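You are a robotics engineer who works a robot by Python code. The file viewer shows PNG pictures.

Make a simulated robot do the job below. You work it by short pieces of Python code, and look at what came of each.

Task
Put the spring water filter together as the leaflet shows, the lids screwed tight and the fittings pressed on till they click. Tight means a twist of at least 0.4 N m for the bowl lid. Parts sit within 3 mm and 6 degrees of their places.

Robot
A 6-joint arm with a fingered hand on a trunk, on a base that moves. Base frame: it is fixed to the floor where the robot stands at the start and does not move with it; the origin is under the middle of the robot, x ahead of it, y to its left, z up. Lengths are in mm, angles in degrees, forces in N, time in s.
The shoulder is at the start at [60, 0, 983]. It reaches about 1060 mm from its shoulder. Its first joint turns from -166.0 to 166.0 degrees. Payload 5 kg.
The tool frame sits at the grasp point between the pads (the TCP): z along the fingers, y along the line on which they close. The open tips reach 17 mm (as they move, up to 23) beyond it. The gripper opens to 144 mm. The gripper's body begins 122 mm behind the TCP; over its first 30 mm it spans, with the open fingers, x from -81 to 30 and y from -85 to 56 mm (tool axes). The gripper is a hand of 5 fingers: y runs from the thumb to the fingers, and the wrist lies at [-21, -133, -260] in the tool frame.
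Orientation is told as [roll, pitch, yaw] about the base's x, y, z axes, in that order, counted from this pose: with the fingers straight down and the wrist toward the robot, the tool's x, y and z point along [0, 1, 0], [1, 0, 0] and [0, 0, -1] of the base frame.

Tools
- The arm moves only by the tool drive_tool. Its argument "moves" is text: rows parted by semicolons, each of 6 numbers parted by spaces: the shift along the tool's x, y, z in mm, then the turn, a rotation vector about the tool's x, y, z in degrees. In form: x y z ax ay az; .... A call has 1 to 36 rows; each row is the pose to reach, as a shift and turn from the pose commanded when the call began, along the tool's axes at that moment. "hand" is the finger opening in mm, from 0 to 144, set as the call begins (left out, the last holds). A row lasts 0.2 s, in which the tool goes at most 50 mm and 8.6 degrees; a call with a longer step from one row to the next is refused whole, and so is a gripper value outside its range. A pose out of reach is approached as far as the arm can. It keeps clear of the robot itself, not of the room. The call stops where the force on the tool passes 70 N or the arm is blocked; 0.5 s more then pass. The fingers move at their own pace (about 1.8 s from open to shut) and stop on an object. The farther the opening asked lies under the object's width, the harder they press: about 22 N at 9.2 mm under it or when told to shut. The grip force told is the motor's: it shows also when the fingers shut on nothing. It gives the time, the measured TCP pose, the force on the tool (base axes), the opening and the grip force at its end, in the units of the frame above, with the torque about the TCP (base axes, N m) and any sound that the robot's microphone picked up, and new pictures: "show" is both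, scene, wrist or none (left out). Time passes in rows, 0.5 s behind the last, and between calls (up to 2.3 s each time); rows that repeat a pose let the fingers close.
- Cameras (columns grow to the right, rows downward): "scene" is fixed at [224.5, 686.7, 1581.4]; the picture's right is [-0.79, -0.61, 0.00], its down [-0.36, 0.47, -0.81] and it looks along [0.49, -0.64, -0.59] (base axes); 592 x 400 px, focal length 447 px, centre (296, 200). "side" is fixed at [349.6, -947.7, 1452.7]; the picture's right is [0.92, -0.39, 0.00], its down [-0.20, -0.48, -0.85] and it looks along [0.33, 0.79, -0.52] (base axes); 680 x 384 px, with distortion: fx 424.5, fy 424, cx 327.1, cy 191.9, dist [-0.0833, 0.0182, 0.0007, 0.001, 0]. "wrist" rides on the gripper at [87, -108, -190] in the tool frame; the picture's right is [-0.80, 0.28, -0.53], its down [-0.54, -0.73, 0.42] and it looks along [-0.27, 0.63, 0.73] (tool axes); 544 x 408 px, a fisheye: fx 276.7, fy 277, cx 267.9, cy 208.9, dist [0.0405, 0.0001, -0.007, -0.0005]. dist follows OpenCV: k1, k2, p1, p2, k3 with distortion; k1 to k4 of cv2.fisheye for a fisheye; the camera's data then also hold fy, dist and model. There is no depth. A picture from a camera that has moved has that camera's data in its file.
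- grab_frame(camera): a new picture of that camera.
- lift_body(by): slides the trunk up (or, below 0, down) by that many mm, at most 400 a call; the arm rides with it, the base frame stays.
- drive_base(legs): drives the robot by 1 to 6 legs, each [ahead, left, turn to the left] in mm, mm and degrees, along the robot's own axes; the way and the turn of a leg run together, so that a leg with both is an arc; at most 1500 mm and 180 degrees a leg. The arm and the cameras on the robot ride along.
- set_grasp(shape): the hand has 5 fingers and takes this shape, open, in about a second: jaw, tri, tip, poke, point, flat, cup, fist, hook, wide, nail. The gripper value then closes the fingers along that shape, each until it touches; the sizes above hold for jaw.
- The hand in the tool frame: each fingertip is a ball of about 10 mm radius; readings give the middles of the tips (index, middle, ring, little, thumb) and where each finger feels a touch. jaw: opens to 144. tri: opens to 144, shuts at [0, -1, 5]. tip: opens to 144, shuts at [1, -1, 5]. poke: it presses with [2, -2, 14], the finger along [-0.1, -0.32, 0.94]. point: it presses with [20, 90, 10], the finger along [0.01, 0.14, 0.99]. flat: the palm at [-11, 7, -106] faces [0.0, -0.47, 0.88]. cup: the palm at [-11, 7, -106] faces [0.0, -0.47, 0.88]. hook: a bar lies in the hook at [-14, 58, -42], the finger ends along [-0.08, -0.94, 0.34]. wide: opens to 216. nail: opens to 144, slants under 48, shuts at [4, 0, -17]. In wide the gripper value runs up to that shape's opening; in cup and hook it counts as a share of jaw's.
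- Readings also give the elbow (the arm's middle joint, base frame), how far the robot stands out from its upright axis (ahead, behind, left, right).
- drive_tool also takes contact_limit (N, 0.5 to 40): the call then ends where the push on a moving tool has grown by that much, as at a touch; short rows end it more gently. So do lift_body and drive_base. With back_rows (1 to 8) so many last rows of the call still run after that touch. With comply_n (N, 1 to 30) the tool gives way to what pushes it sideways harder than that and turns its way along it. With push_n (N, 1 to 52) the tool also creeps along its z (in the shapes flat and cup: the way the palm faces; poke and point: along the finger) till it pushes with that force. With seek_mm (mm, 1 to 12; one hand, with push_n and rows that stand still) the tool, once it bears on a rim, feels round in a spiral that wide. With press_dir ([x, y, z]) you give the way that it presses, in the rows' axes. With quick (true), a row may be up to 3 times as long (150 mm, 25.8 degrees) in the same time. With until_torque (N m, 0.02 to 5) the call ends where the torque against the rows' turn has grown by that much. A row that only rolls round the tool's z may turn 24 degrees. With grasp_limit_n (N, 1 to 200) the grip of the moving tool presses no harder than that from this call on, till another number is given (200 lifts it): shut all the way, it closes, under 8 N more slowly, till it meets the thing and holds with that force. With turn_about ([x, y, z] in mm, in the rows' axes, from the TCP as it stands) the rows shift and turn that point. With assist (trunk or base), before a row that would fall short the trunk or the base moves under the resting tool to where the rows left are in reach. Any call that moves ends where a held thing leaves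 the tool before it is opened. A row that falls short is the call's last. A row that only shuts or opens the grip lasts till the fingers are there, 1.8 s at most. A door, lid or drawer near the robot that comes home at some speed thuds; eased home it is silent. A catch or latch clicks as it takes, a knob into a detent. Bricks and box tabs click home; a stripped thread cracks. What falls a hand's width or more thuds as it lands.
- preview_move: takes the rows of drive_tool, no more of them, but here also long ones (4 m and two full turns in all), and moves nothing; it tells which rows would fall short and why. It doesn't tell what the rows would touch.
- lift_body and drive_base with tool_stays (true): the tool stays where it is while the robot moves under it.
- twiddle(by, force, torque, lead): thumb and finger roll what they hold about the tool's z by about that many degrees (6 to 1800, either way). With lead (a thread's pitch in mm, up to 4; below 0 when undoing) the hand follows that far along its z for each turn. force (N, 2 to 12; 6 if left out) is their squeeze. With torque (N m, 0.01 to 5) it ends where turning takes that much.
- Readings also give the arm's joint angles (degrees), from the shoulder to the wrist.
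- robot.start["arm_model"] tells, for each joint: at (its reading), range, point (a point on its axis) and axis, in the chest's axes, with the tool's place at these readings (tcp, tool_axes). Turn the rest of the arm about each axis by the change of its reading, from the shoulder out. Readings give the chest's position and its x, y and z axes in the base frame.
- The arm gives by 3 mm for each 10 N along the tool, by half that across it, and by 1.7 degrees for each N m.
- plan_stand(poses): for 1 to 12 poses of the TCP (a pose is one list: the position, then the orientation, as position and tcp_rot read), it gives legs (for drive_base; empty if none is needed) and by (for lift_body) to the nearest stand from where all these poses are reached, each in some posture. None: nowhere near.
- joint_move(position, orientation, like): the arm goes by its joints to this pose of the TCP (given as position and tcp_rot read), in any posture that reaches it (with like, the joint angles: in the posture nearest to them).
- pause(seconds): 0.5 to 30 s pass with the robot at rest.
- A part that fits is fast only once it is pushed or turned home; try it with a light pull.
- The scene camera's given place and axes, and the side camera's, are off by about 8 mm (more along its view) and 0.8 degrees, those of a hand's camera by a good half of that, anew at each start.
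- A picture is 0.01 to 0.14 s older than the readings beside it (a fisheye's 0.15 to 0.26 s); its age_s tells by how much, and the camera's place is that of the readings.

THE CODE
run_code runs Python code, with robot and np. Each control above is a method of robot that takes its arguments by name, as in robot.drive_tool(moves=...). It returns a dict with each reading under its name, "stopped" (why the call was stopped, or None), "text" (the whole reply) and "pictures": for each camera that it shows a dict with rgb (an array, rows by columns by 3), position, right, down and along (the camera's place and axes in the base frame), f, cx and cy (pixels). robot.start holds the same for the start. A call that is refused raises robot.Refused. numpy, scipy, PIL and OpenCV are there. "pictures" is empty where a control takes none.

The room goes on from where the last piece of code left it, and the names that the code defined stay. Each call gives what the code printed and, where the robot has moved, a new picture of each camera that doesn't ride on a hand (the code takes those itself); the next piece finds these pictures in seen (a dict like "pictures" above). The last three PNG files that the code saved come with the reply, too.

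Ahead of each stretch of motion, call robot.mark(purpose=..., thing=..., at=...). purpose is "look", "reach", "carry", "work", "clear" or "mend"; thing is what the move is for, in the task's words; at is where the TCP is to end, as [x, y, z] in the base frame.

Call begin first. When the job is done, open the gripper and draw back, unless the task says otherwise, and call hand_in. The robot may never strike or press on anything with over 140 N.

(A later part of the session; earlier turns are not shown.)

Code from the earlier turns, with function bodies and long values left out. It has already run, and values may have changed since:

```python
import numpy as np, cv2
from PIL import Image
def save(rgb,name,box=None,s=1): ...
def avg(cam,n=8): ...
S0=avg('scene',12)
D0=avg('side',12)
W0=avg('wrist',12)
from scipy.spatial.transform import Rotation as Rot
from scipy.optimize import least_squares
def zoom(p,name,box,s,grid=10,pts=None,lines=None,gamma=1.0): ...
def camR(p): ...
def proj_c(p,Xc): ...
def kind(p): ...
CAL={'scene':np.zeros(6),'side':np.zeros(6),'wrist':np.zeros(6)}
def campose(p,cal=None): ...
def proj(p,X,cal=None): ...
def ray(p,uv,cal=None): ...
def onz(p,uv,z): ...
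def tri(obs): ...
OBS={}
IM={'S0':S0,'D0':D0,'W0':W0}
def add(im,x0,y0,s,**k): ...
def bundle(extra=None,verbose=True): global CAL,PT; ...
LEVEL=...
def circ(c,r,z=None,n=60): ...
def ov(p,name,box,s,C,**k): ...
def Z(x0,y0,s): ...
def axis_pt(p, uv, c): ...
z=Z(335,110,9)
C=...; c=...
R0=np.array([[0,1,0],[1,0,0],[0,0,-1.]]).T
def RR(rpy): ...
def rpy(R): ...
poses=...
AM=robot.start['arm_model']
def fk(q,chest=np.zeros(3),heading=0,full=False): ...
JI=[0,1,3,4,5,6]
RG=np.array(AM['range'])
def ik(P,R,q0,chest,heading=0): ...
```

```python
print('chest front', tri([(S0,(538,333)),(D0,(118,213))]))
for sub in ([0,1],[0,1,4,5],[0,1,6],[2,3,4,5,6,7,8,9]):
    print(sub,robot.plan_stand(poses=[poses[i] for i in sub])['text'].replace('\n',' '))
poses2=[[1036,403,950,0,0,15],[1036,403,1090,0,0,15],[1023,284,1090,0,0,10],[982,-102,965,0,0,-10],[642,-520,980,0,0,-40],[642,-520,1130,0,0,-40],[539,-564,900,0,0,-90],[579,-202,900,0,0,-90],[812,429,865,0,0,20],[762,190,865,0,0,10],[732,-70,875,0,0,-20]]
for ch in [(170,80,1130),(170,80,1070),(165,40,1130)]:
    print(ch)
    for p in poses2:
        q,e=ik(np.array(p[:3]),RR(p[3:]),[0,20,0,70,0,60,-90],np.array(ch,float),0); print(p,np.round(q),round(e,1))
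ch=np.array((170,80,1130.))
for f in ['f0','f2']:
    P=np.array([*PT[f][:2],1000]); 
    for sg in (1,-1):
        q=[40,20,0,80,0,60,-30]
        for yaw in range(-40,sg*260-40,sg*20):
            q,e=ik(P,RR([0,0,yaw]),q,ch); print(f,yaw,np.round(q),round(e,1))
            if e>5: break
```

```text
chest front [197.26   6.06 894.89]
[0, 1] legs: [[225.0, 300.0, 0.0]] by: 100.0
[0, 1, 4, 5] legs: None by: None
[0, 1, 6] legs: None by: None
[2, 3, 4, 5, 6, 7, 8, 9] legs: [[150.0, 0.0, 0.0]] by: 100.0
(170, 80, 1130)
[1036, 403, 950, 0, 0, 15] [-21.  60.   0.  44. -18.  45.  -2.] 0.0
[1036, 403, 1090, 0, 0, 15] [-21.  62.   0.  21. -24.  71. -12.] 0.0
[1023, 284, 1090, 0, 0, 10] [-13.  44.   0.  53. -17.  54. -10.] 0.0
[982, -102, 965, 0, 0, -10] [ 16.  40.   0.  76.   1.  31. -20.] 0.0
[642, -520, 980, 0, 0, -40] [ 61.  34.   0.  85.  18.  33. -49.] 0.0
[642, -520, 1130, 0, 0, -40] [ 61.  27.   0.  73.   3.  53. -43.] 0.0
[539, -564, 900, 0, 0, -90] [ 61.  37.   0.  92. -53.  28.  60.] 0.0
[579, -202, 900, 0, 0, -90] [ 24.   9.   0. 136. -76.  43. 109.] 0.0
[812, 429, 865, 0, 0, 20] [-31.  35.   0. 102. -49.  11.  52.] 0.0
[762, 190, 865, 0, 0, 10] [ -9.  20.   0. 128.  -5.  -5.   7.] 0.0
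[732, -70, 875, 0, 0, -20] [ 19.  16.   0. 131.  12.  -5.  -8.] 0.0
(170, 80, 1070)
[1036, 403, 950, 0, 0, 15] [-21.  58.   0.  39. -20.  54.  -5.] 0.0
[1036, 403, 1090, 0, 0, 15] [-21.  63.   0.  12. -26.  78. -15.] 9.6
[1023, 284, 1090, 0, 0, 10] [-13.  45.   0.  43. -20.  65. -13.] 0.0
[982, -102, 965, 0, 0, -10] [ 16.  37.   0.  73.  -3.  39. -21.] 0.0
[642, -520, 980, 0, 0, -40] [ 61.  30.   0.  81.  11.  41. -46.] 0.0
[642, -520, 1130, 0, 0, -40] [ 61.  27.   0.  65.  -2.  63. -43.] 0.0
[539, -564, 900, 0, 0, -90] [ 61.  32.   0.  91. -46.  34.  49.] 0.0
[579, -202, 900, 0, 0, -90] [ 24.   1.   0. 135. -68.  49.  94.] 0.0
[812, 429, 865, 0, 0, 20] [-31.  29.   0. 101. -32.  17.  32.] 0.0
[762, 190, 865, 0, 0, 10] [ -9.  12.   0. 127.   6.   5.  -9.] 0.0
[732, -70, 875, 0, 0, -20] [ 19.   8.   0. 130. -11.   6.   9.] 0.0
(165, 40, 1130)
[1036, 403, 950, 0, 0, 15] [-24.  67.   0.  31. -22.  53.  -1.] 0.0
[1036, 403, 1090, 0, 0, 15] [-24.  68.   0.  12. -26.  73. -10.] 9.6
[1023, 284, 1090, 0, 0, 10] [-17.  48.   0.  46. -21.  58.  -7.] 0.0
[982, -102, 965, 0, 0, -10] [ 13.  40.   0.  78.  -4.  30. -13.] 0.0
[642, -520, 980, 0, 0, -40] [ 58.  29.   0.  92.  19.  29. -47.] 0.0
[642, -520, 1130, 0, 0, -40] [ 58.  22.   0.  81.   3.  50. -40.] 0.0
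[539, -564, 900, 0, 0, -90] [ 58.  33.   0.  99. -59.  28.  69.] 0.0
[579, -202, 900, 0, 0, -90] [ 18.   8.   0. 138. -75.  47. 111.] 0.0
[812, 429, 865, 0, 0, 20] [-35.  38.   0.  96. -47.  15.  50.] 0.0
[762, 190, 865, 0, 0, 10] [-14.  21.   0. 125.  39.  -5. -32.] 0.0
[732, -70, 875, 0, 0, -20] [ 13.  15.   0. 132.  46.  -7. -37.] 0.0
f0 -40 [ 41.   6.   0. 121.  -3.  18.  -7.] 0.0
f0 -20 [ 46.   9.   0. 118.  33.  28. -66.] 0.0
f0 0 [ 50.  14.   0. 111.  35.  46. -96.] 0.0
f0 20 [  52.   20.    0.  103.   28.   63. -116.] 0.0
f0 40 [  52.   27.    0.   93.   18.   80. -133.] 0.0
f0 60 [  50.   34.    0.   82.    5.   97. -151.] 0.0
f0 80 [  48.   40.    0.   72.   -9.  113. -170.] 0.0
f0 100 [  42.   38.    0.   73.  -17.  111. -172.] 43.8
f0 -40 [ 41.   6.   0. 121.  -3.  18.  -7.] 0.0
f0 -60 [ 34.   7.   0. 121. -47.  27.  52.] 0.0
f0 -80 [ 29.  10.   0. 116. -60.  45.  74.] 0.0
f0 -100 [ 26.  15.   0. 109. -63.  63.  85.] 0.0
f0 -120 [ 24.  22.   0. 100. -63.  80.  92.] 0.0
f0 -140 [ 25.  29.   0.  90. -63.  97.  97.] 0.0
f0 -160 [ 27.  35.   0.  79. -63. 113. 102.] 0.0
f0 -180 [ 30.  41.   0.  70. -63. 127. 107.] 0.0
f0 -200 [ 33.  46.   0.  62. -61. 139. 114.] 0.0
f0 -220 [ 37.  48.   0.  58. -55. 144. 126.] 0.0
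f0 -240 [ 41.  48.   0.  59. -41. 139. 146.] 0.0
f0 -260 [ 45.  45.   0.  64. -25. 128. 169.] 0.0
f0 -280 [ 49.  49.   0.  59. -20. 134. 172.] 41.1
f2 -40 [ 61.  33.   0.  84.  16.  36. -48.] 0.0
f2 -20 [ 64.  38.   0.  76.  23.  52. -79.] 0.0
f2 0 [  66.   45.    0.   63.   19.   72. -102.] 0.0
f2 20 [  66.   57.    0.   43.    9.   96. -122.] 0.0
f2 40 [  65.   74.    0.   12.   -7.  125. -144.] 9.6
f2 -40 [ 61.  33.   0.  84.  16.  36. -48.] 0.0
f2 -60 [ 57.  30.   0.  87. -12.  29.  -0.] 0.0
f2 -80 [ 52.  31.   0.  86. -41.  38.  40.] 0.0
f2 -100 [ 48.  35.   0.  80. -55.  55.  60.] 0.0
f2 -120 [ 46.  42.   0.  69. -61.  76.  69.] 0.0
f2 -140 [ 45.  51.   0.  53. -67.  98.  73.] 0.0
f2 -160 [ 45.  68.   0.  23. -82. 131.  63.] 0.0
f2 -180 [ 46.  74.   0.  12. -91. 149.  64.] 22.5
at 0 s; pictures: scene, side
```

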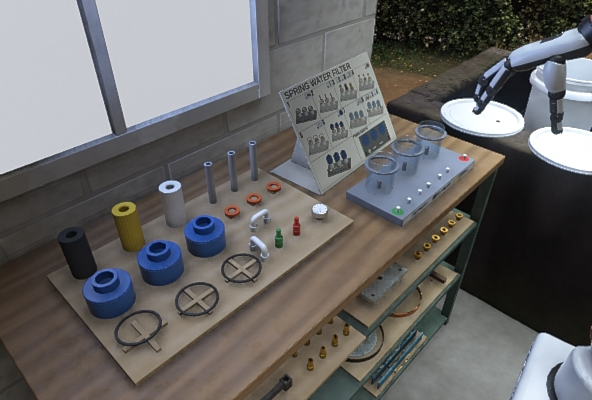

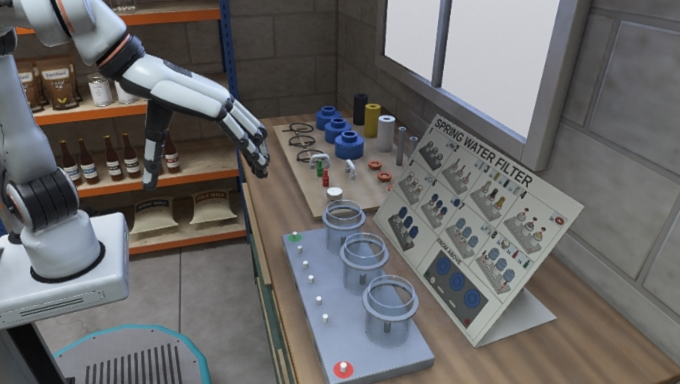

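```python
LOG=[]
def show(r,full=False):
    global LAST
    LAST=r; LOG.append({k:v for k,v in r.items() if k!='pictures'})
    if full: print(r['text']); return
    ks=['t','position','tcp_rot','contact_force','wrist_torque','opening','grip_force']
    print('stopped:',r['stopped'],'|',' '.join(f'{k}={r.get(k)}' for k in ks))
    known=ks+['stopped','text','pictures','shape','fingertips','joint angles','elbow','trunk travel left (down, up)','robot x, y, heading','stands out','chest position','chest axes']
    ex={k:v for k,v in r.items() if k not in known}
    if ex: print('   ',ex)
robot.mark(purpose='reach',thing='first tube',at=[982,-102,966])
r=robot.drive_base(legs=[[168,80,0]]); show(r,True)
r=robot.lift_body(by=60); show(r,True)
r=robot.set_grasp(shape='tri'); show(r,True)
S1=avg('scene'); D1=avg('side'); W1=avg('wrist'); R1=r
zoom(W1,'a.png',(0,0,544,408),2.5,grid=50)
```

```text
t: 1.8
position: [560.7, -247.8, 1139.9]
tcp_rot: [0.0, 0.0, 0.0]
contact_force: [-0.5, -0.8, -0.5]
wrist_torque: [-0.02, -0.01, 0.01]
opening: 144.0
grip_force: 0.2
shape: jaw
fingertips: [[9.0, 80.5, 5.1], [-15.8, 82.2, 5.7], [-39.0, 83.0, -0.1], [-60.4, 80.0, -26.3], [0.0, -83.3, 2.7]]
joint angles: [60.5, -7.4, 0.0, 94.2, 6.2, 89.9, -90.4]
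elbow: [225.6, 84.8, 1337.4]
trunk travel left (down, up): [-392.0, 198.0]
robot x, y, heading: [168.8, 85.7, 0.1]
stands out: [499.0, 319.0, 319.0, 417.0]
chest position: [170.4, 79.5, 982.2]
chest axes: [[1.0, 0.0, -0.0002], [0.0, 1.0, 0.0004], [0.0002, -0.0004, 1.0]]
t: 3.1
position: [560.7, -248.7, 1199.8]
tcp_rot: [0.0, 0.0, 0.0]
contact_force: [-0.2, 0.2, 0.2]
wrist_torque: [0.0, -0.01, 0.0]
opening: 144.0
grip_force: 0.2
shape: jaw
fingertips: [[9.0, 80.5, 5.1], [-15.8, 82.2, 5.7], [-39.0, 83.0, -0.1], [-60.4, 80.0, -26.3], [0.0, -83.3, 2.7]]
joint angles: [60.5, -7.4, 0.0, 94.2, 6.2, 89.8, -90.4]
elbow: [227.0, 86.6, 1400.1]
trunk travel left (down, up): [-452.0, 138.0]
robot x, y, heading: [168.9, 85.8, 0.1]
stands out: [499.0, 319.0, 319.0, 417.0]
chest position: [170.2, 79.8, 1043.6]
chest axes: [[1.0, 0.0, -0.0002], [0.0, 1.0, 0.0004], [0.0002, -0.0004, 1.0]]
t: 4.0
position: [560.2, -247.9, 1199.8]
tcp_rot: [0.0, 0.0, -0.1]
contact_force: [-0.9, 0.8, 0.2]
wrist_torque: [-0.03, 0.0, 0.02]
opening: 142.3
grip_force: 0.1
shape: tri
fingertips: [[12.1, 80.8, 5.5], [-13.0, 81.9, 5.8], [-36.8, -9.7, -72.1], [-52.0, -13.0, -79.7], [0.0, -83.3, 2.7]]
joint angles: [60.5, -7.4, 0.0, 94.2, 6.2, 89.8, -90.3]
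elbow: [228.9, 87.5, 1398.6]
trunk travel left (down, up): [-452.0, 138.0]
robot x, y, heading: [168.9, 85.8, 0.1]
stands out: [499.0, 319.0, 319.0, 417.0]
chest position: [170.1, 79.8, 1043.6]
chest axes: [[1.0, 0.0, -0.0001], [0.0, 1.0, 0.0003], [0.0001, -0.0003, 1.0]]
at 4 s; pictures: scene, side, a.png
```

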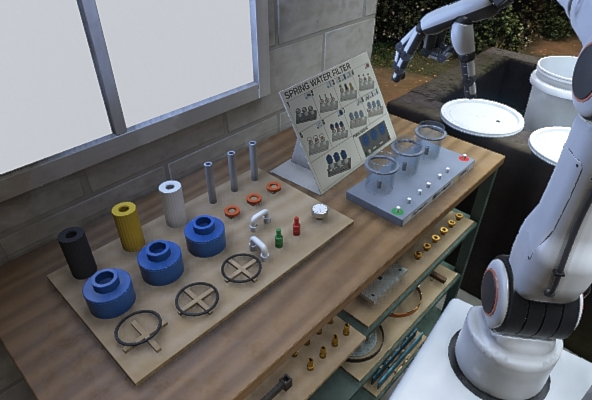

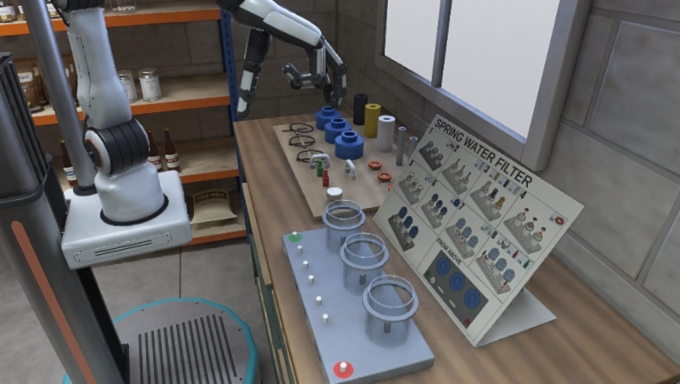

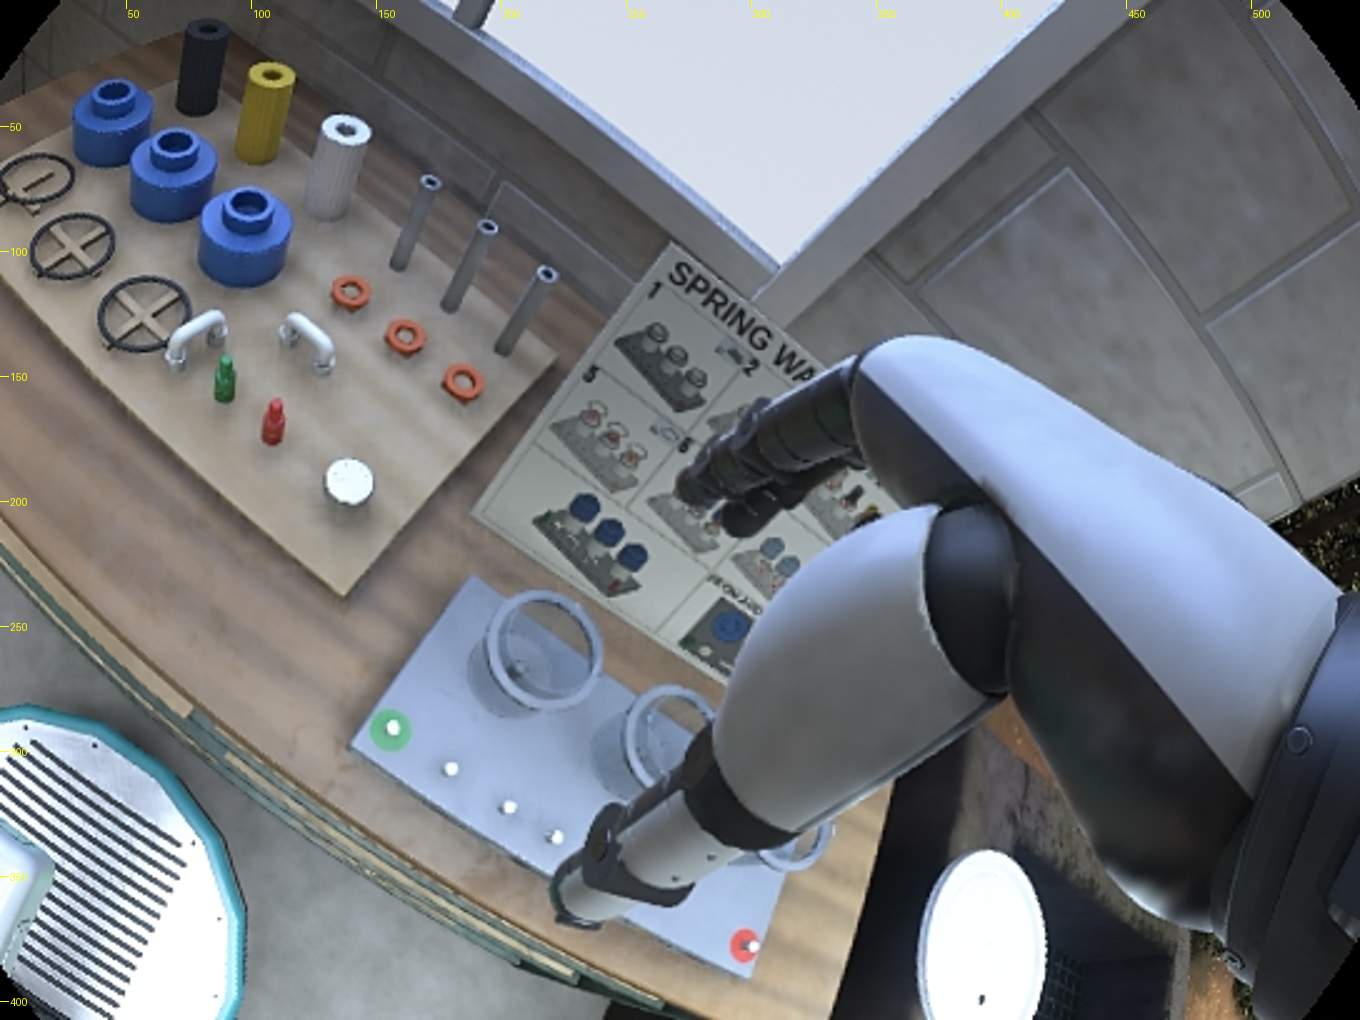

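```python
def projE(p,X):
    cal=dict(CAL)
    if 'E' in p: cal['wrist']=CAL['wrist']+p['E']
    return proj(p,X,cal)
def blob(p,uv,rad=3.0,sign=1,ch=None):
    g=p['f32'].mean(2) if ch is None else p['f32']@np.array(ch,float)
    g=g*sign; u,v=uv
    for it in range(4):
        x0,y0=int(round(u)),int(round(v)); R=int(rad+2)
        yy,xx=np.mgrid[y0-R:y0+R+1,x0-R:x0+R+1]; w=g[yy,xx]; m=np.hypot(xx-u,yy-v)<=rad
        lo=np.median(w); hi=w[m].max(); ww=np.clip(w-(lo+0.45*(hi-lo)),0,0.35*(hi-lo))*m
        u,v=(ww*xx).sum()/ww.sum(),(ww*yy).sum()/ww.sum()
    return (u,v)
print(W1['position'],W1['right'],W1['down'],W1['along'])
print(W1['position']-np.array(R1['position']), W0['position']-np.array(robot.start['position']))
names=list(PT)
zoom(W1,'a.png',(0,0,240,250),5.5,pts=[proj(W1,PT[n])[0] for n in names])
zoom(W1,'b.png',(130,220,340,400),6.5,pts=[proj(W1,PT[n])[0] for n in names])
ft=np.array(R1['fingertips']); Pw=np.array(R1['position'])+ft@RR(R1['tcp_rot']).T
def ball(p,X,r=10):
    C,_=campose(p); d=X-C; d/=np.linalg.norm(d); a=np.cross(d,[0,0,1.]); a/=np.linalg.norm(a); b=np.cross(d,a); t=np.linspace(0,2*np.pi,24,endpoint=False)
    return X+r*(np.outer(np.cos(t),a)+np.outer(np.sin(t),b))
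i1=ov(D1,None,(225,0,365,130),5,[ball(D1,x) for x in Pw]); i2=ov(S1,None,(380,0,510,130),5,[ball(S1,x) for x in Pw])
def cat(ims,name):
    W=sum(i.width for i in ims); H=max(i.height for i in ims); o=Image.new('RGB',(W,H)); x=0
    for i in ims: o.paste(i,(x,0)); x+=i.width
    o.save(name)
cat([i1,i2],'c.png')
```

```text
[ 451.8 -160.3 1392.2] [ 0.28 -0.8   0.53] [-0.73 -0.54 -0.42] [ 0.63 -0.27 -0.73]
[-108.4   87.6  192.4] [-108.9   87.8  192.2]
at 4 s; pictures: a.png, b.png, c.png
```

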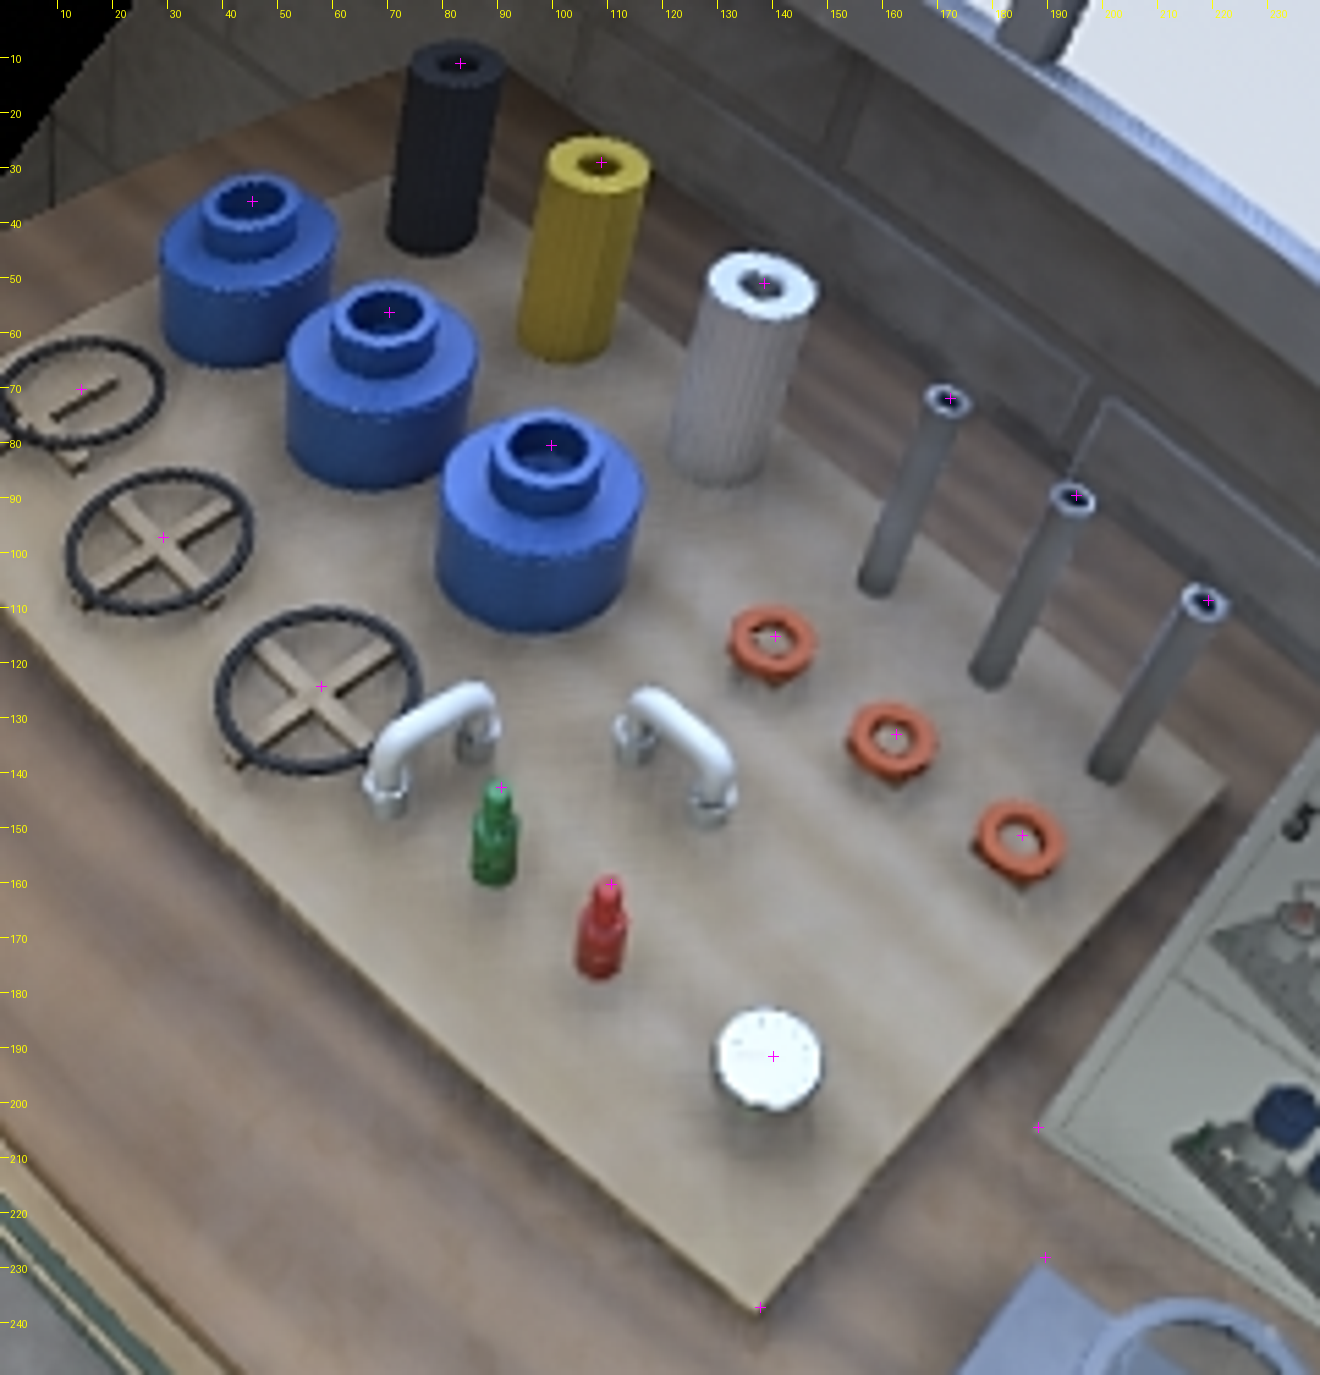

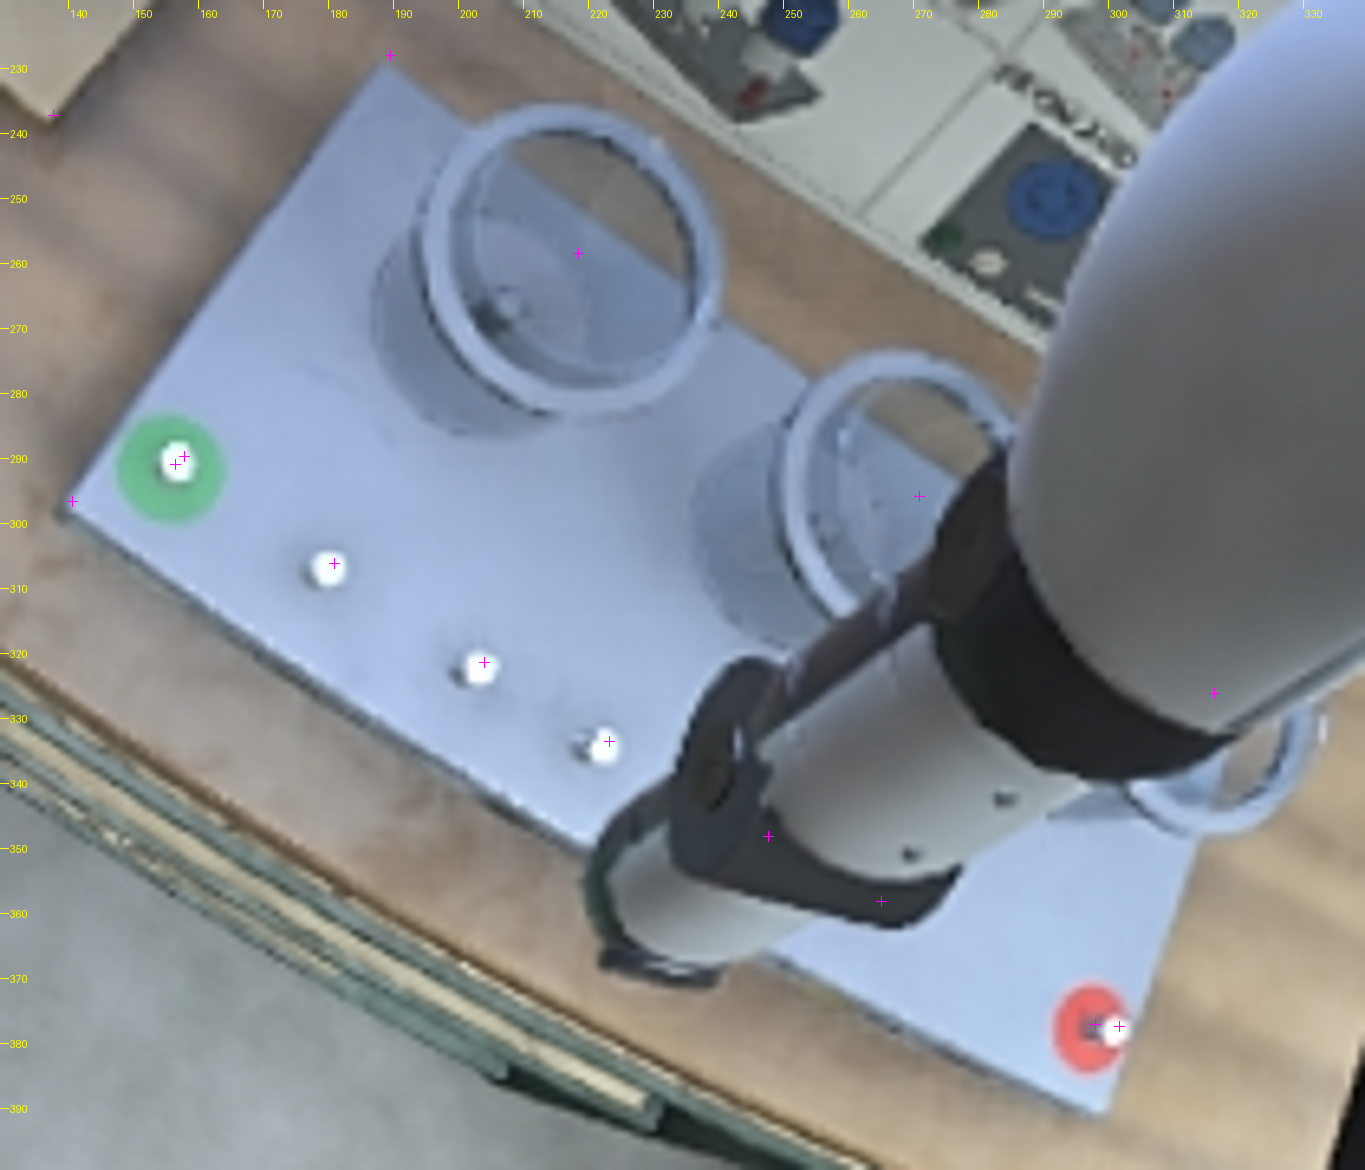

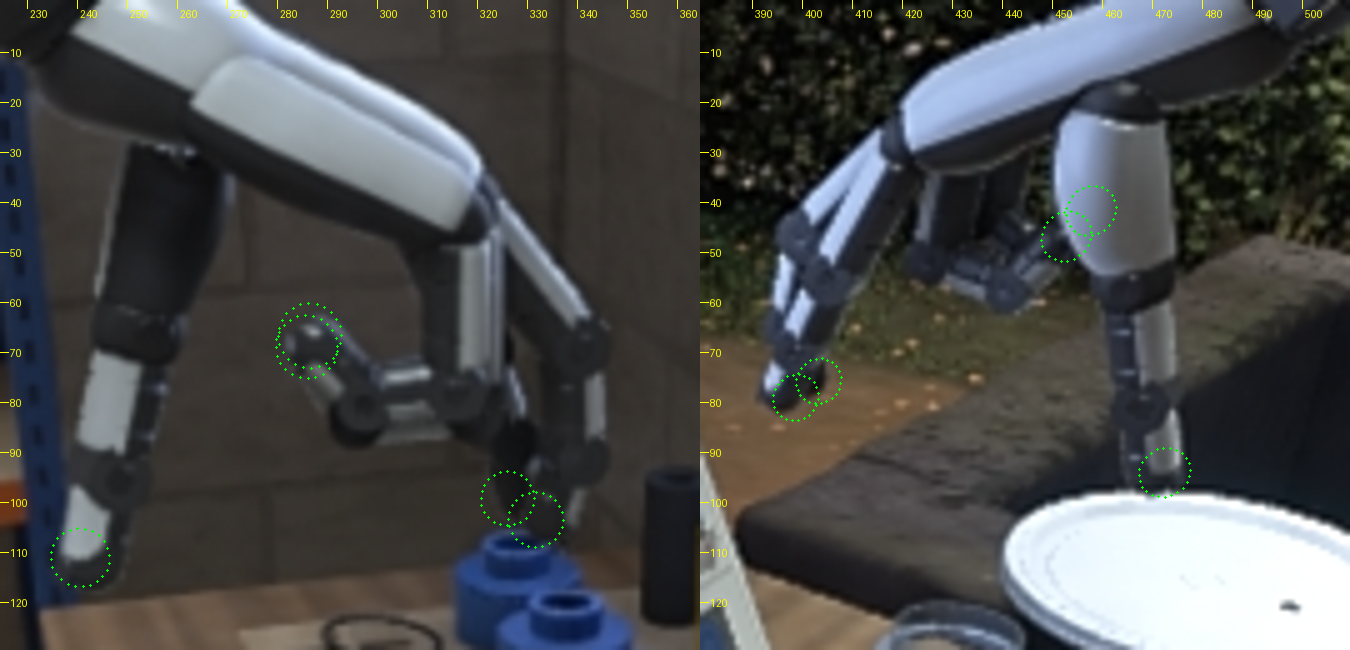

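```python
IM['W1']=W1
add('W1',0,0,5.5,t0=(1205,602),t1=(1073,498),t2=(948,400),w0=(1019,839),w1=(893,738),w2=(772,639),ga=(770,1058),red=(608,886),grn=(498,791),l0=(547,448),l1=(386,314),l2=(251,202),cw=(761,285),cy=(599,164),ck=(457,63),o0=(318,690),o1=(160,541),lf=(1035,1130),pBR=(1226,783))
add('W1',130,220,6.5,s0=(178,462),s1=(329,568),s2=(480,668),s3=(604,747),s6=(1113,1031),gd=(171,468),bBL=(385,60),f0=(573,259),bFR=(1102,1111))
bundle()
from scipy.spatial.transform import Slerp
def meas(r=None):
    r=r or LAST; return np.array(r['position'],float),RR(r['tcp_rot'])
CMD=[np.array([560.5,-248.2,1199.8]),RR([0,0,-0.03])]
def chest(): return np.array(LAST['chest position'],float)
def toR(o): 
    if np.isscalar(o): return RR([0,0,o])
    o=np.array(o,float); return o if o.shape==(3,3) else RR(o)
def plan(wps,v=230,w=38,blend=60,acc=0.45,vend=None,start=None):
    """wps: list of (pos, orientation or None[, blend]); returns poses every 0.2 s"""
    P0,Rs=start or CMD
    Ps=[np.array(P0,float)]+[np.array(a[0],float) for a in wps]
    Rl=[Rs]+[None if a[1] is None else toR(a[1]) for a in wps]
    if Rl[-1] is None: Rl[-1]=[x for x in Rl if x is not None][-1]
    bl=[0]+[a[2] if len(a)>2 else blend for a in wps]
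    pts=[Ps[0]]; idx=[0]
    for i in range(1,len(Ps)):
        if i==len(Ps)-1:
            pts+=list(np.linspace(pts[-1],Ps[i],41)[1:]); idx.append(len(pts)-1)
        else:
            a=Ps[i-1]-Ps[i]; b=Ps[i+1]-Ps[i]; la,lb=np.linalg.norm(a),np.linalg.norm(b)
            da=min(bl[i],la*(0.9 if i==1 else .5)); db=min(bl[i],lb*(0.9 if i==len(Ps)-2 else .5))
            A=Ps[i]+a/max(la,1e-9)*da; B=Ps[i]+b/max(lb,1e-9)*db
            pts+=list(np.linspace(pts[-1],A,21)[1:]); t=np.linspace(0,1,21)[1:,None]
            pts+=list((1-t)**2*A+2*t*(1-t)*Ps[i]+t*t*B); idx.append(len(pts)-11)
    pts=np.array(pts); s=np.concatenate([[0],np.cumsum(np.linalg.norm(np.diff(pts,axis=0),axis=1)+1e-6)])
    ks=[i for i in range(len(Rl)) if Rl[i] is not None]
    sl=Slerp([s[idx[i]] for i in ks],Rot.from_matrix([Rl[i] for i in ks]))
    rr=sl(np.clip(s,0,s[idx[ks[-1]]]))
    dang=np.degrees((rr[1:]*rr[:-1].inv()).magnitude())
    tau=np.concatenate([[0],np.cumsum(np.maximum(np.diff(s)/v,dang/w))]); T=tau[-1]
    ta=min(acc,np.sqrt(T*acc)); n=max(1,int(np.ceil((T/(ta/acc)+ta)/0.2))) if acc>0 else max(1,int(np.ceil(T/0.2)))
    tt=np.linspace(0,n*0.2,n*20+1); sp=np.minimum(1,np.minimum(tt,tt[-1]-tt)/max(ta,1e-6)) if acc>0 else np.ones_like(tt)
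    c=np.concatenate([[0],np.cumsum((sp[1:]+sp[:-1])/2)]); c=c/c[-1]*T
    sq=np.interp(c[20::20],tau,s)
    return [(np.array([np.interp(x,s,pts[:,k]) for k in range(3)]),sl(min(x,s[idx[ks[-1]]])).as_matrix()) for x in sq]
def rows(path,base=None):
    P0,Rs=base or CMD
    return '; '.join(' '.join('%.2f'%a for a in [*(Rs.T@(p-P0)),*np.degrees(Rot.from_matrix(Rs.T@R).as_rotvec())]) for p,R in path)
def check(path,q=None,ch=None,pr=True):
    q=np.array(LAST['joint angles']) if q is None else q; ch=chest() if ch is None else ch; Q=[q]; E=[]
    for p,R in path:
        q,e=ik(p,R,q,ch); Q.append(q); E.append(e)
    Q=np.array(Q)
    if pr: print('rows',len(path),'err %.1f'%max(E),'maxstep',np.abs(np.diff(Q,axis=0)).max(0).round(0),'min q5 %.0f'%Q[:,5].min(),'min q3 %.0f'%Q[:,3].min(),'end',Q[-1].round(0))
    return Q
def run(path,**k):
    global CMD
    out=None
    for a in range(0,len(path),36):
        seg=path[a:a+36]
        r=robot.drive_tool(moves=rows(seg),**k); show(r); out=r
        P,R=meas(r)
        if r['stopped'] or any(x in k for x in ('push_n','comply_n','seek_mm')): CMD=[P,R]
        else:
            CMD=[seg[-1][0].copy(),seg[-1][1].copy()]
            print('    meas-cmd',(P-CMD[0]).round(1),np.degrees(Rot.from_matrix(R@CMD[1].T).as_rotvec()).round(1))
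        if r['stopped']: print(r['text']); break
    return out
def hold(n=1): return [(CMD[0].copy(),CMD[1].copy())]*n
def at(c,z,yaw=0,off=(0,0)):
    R=toR(yaw); return np.array([c[0],c[1],z])-R@np.array([off[0],off[1],0])
YT=-25
tgt=at(PT['t2'],1010,YT,(-0.5,1.5))
path=plan([((900,20,1110),None),(tgt+[0,0,45],YT),(tgt,YT)])
check(path); print(robot.preview_move(moves=rows(path))['text'])
```

```text
S0 rms 0.19 [('pBR', [-0.4, -0.9])]
D0 rms 0.15 []
W0 rms 0.13 []
W1 rms 0.15 [('pBR', [-0.4, 0.8])]
{'scene': [0.47, -1.25, 16.37, -0.34, 0.05, 0.01], 'side': [2.45, 0.26, 4.45, 0.39, -0.45, -0.66], 'wrist': [-0.99, 0.2, -4.43, 0.14, -0.12, -0.01]}
s0 [ 577.5 -201.9  880.8]
s1 [ 571.7 -254.1  880.7]
s2 [ 566.1 -306.8  880.8]
s3 [ 561.3 -351.8  880.7]
s4 [ 554.9 -411.8  880.8]
s5 [ 549.8 -457.1  880.8]
s6 [ 538.6 -561.2  880.7]
gd [ 577.7 -201.9  867.7]
rd [ 539.  -561.   867.6]
bFL [ 552.9 -180.9  867.4]
bBL [ 730.5 -198.9  867.5]
bFR [ 511.7 -577.4  865.6]
f0 [ 668.  -266.9  942.9]
f1 [ 654.5 -392.6  942.9]
f2 [ 641.  -517.9  942.9]
t0 [ 978.7 -102.1  976.2]
t1 [986.3 -27.  976.3]
t2 [994.3  47.6 976.3]
w0 [899.1 -93.1 871.1]
w1 [906.4 -18.9 871.1]
w2 [914.4  56.  871.1]
ga [730.  -70.7 884.5]
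red [738.7  14.2 906.1]
grn [745.   73.9 906.1]
l0 [883.6 175.2 925.8]
l1 [896.3 294.1 925.8]
cw [1005.9  162.3  964.5]
pFR [ 655.6 -117.7  854.2]
pFL [718.6 498.9 854.2]
o0 [759.3 188.1 864.2]
o1 [770.6 308.5 864.2]
o2 [808.3 426.2 862.1]
lf [ 793.4 -170.8  844.4]
pBR [1014.  -155.3  858.9]
l2 [908.6 414.  925.7]
cy [1019.2  281.8  964.6]
ck [1031.3  400.8  964.6]
rows 16 err 0.0 maxstep [ 7.  7.  0.  6.  5.  6. 10.] min q5 53 min q3 68 end [ -0.  33.   0.  70. -35.  53.  22.]
every row is in reach
fingertips at the last pose, as now bent (base frame): [[1071.0, 26.0, 1005.0], [1062.0, 3.0, 1004.0], [969.0, 21.0, 1082.0], [959.0, 8.0, 1090.0], [918.0, 85.0, 1007.0]]
at 4 s; pictures: scene, side
```

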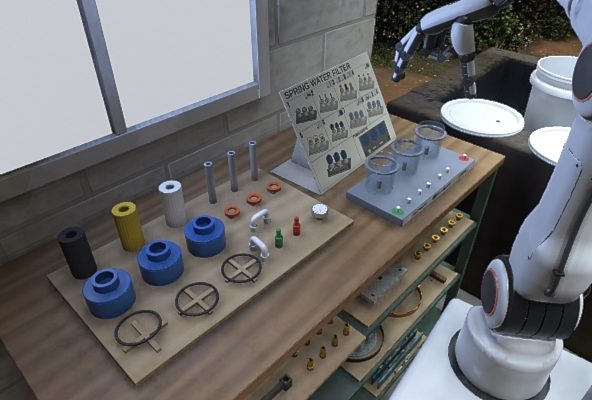

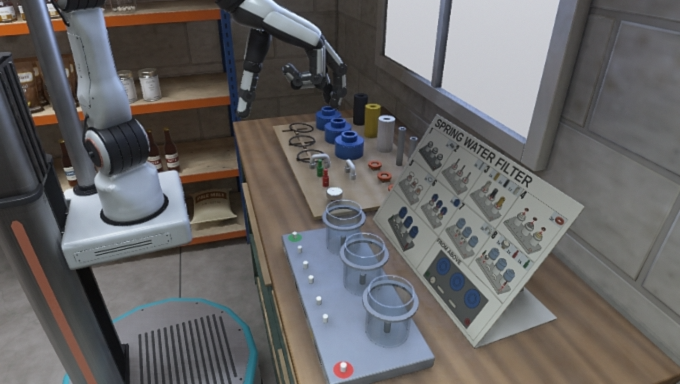

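```python
del OBS['pBR']; del OBS['bFR']
robot.mark(purpose='reach',thing='first tube',at=[993,48,970])
r=run(path,hand=44); print(r['fingertips'])
def snap(tag,n=6):
    out=[]
    for c,l in (('scene','S'),('side','D'),('wrist','W')):
        p=avg(c,n); p['read']=LAST; p['cmd']=[CMD[0].copy(),CMD[1].copy()]; IM[l+str(tag)]=p; globals()[l+str(tag)]=p; out.append(p)
    return out
def tips(r=None):
    r=r or LAST; P,R=meas(r); return P+np.array(r['fingertips'])@R.T
snap(2)
zoom(W2,'a.png',(0,0,544,408),2.6,grid=50,pts=[proj(W2,PT[n])[0] for n in PT])
Pw=tips()
i1=ov(D2,None,(345,50,455,180),6,[ball(D2,x) for x in Pw]); i2=ov(S2,None,(160,70,270,200),6,[ball(S2,x) for x in Pw]); cat([i1,i2],'b.png')
```

```text
stopped: None | t=8.3 position=[993.4, 51.3, 1010.8] tcp_rot=[-0.2, 0.0, -25.0] contact_force=[-0.1, -0.7, 0.8] wrist_torque=[0.01, 0.01, -0.01] opening=43.2 grip_force=0.0
    {"joints allow a turn about the tool's z of": [50.0, -80.0]}
    meas-cmd [0.3 2.6 0.8] [-0.2  0.1 -0. ]
[[11.7, 32.1, 5.4], [-12.2, 32.0, 5.9], [-34.5, -10.2, -78.8], [-50.8, -12.9, -88.1], [0.3, -33.2, 3.5]]
at 8 s; pictures: scene, side, a.png, b.png
```

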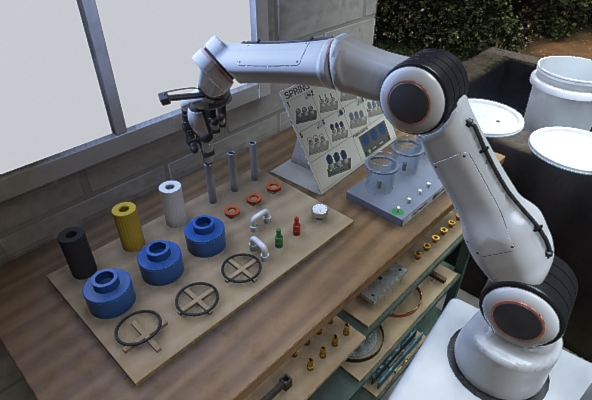

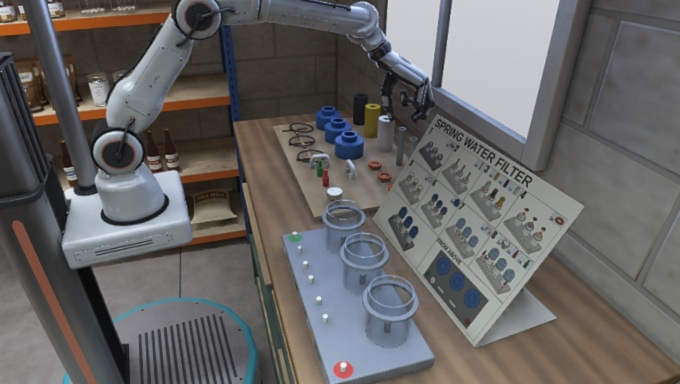

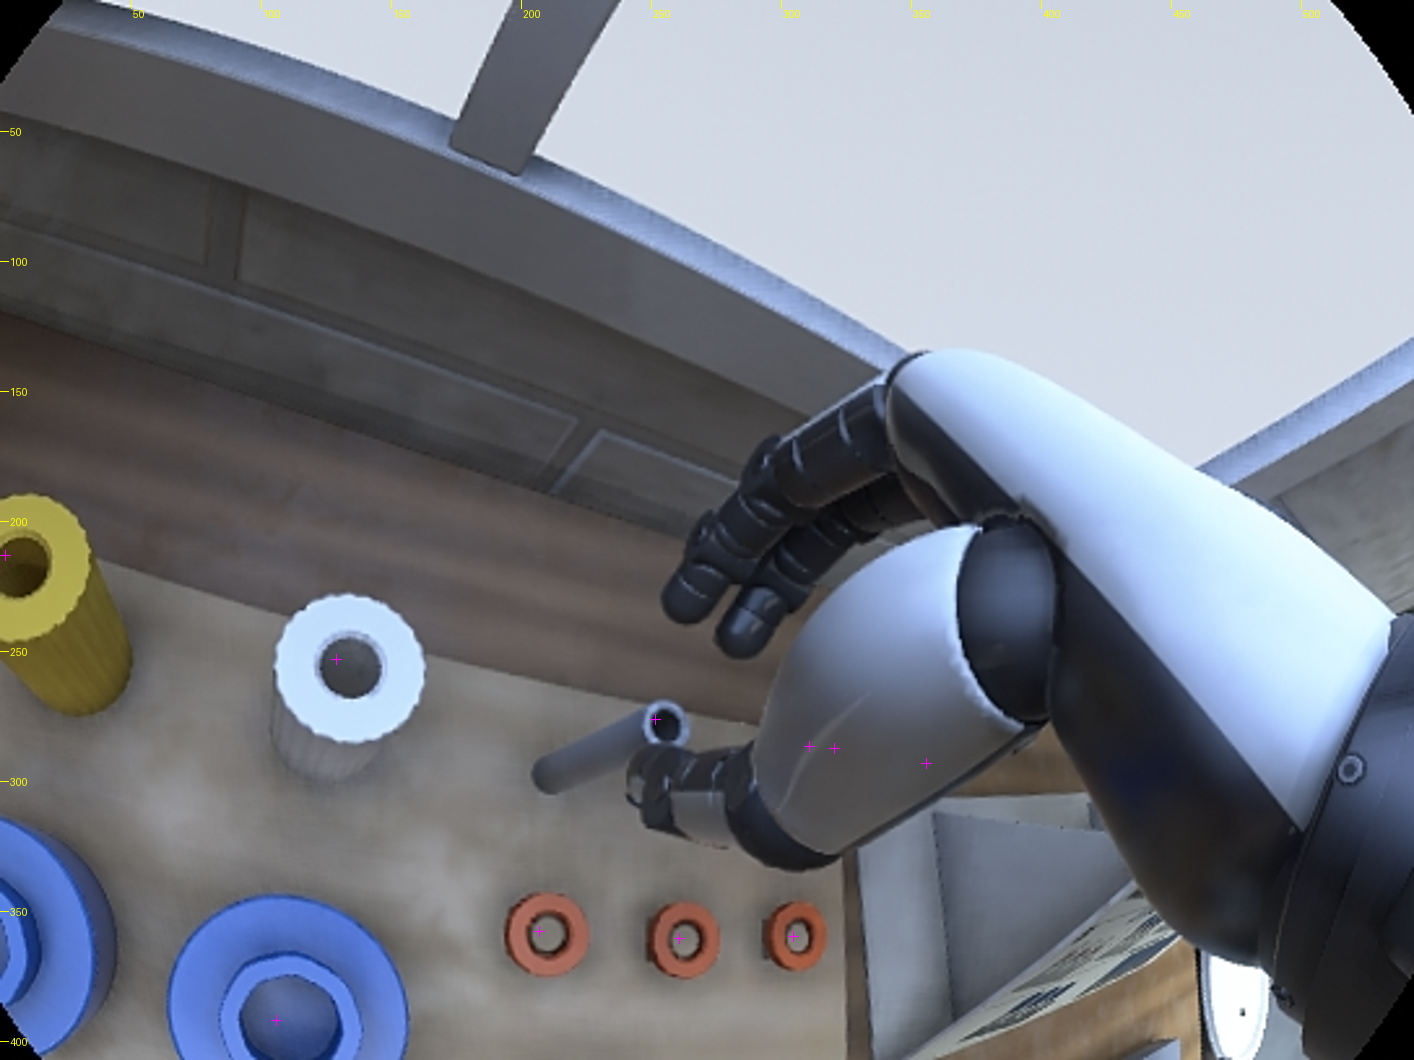

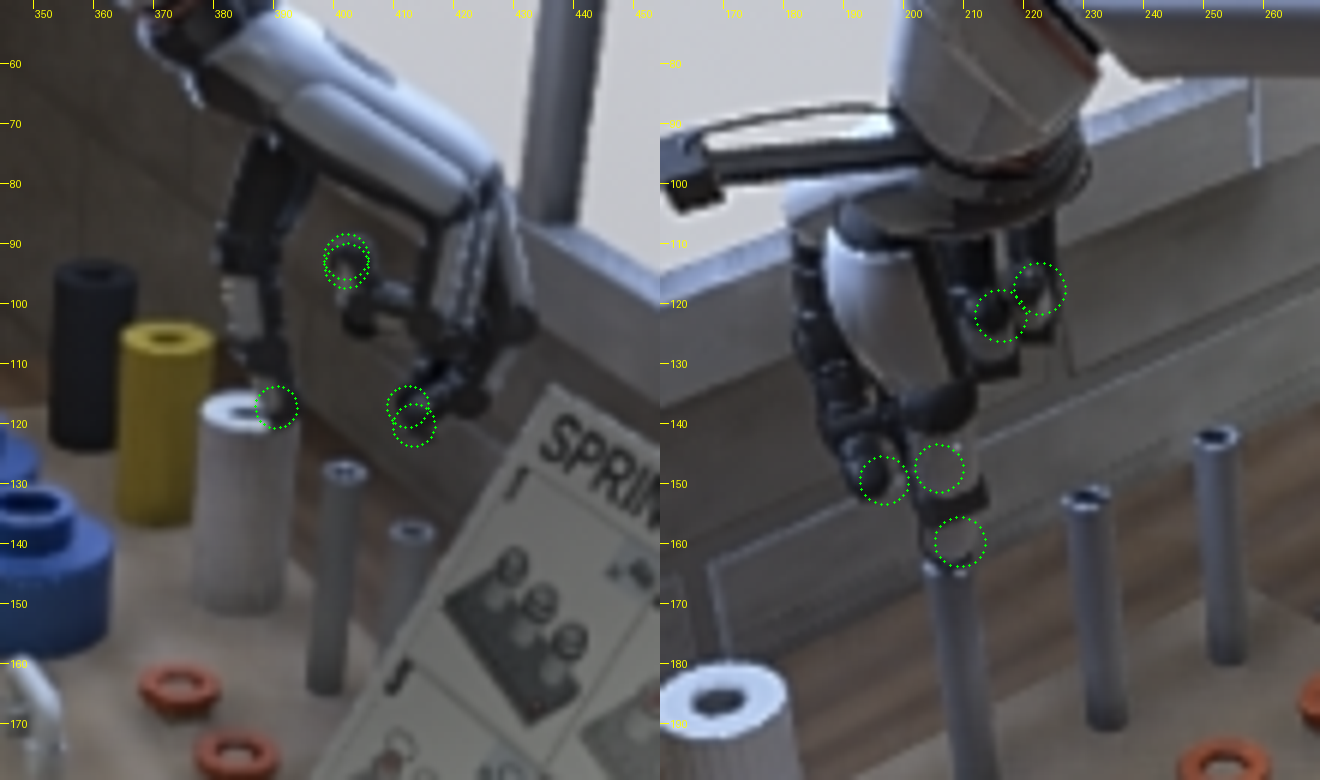

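```python
W0['read']=robot.start; W1['read']=R1
for p in (W0,W1,W2):
    P,R=meas(p['read']); print(R.T@(p['position']-P), np.degrees(Rot.from_matrix(R.T@camR(p)).as_rotvec()))
ov(W2,'a.png',(185,195,330,385),7,[ball(W2,x) for x in Pw[[0,1,4]]])
zoom(W2,'b.png',(0,180,180,408),6)
```

```text
[  87.8 -108.9 -192.2] [-35.05  45.89 142.21]
[  87.41 -108.55 -192.4 ] [-34.94  45.91 142.18]
[  86.92 -107.71 -190.9 ] [-34.93  45.88 142.22]
at 8 s; pictures: a.png, b.png
```

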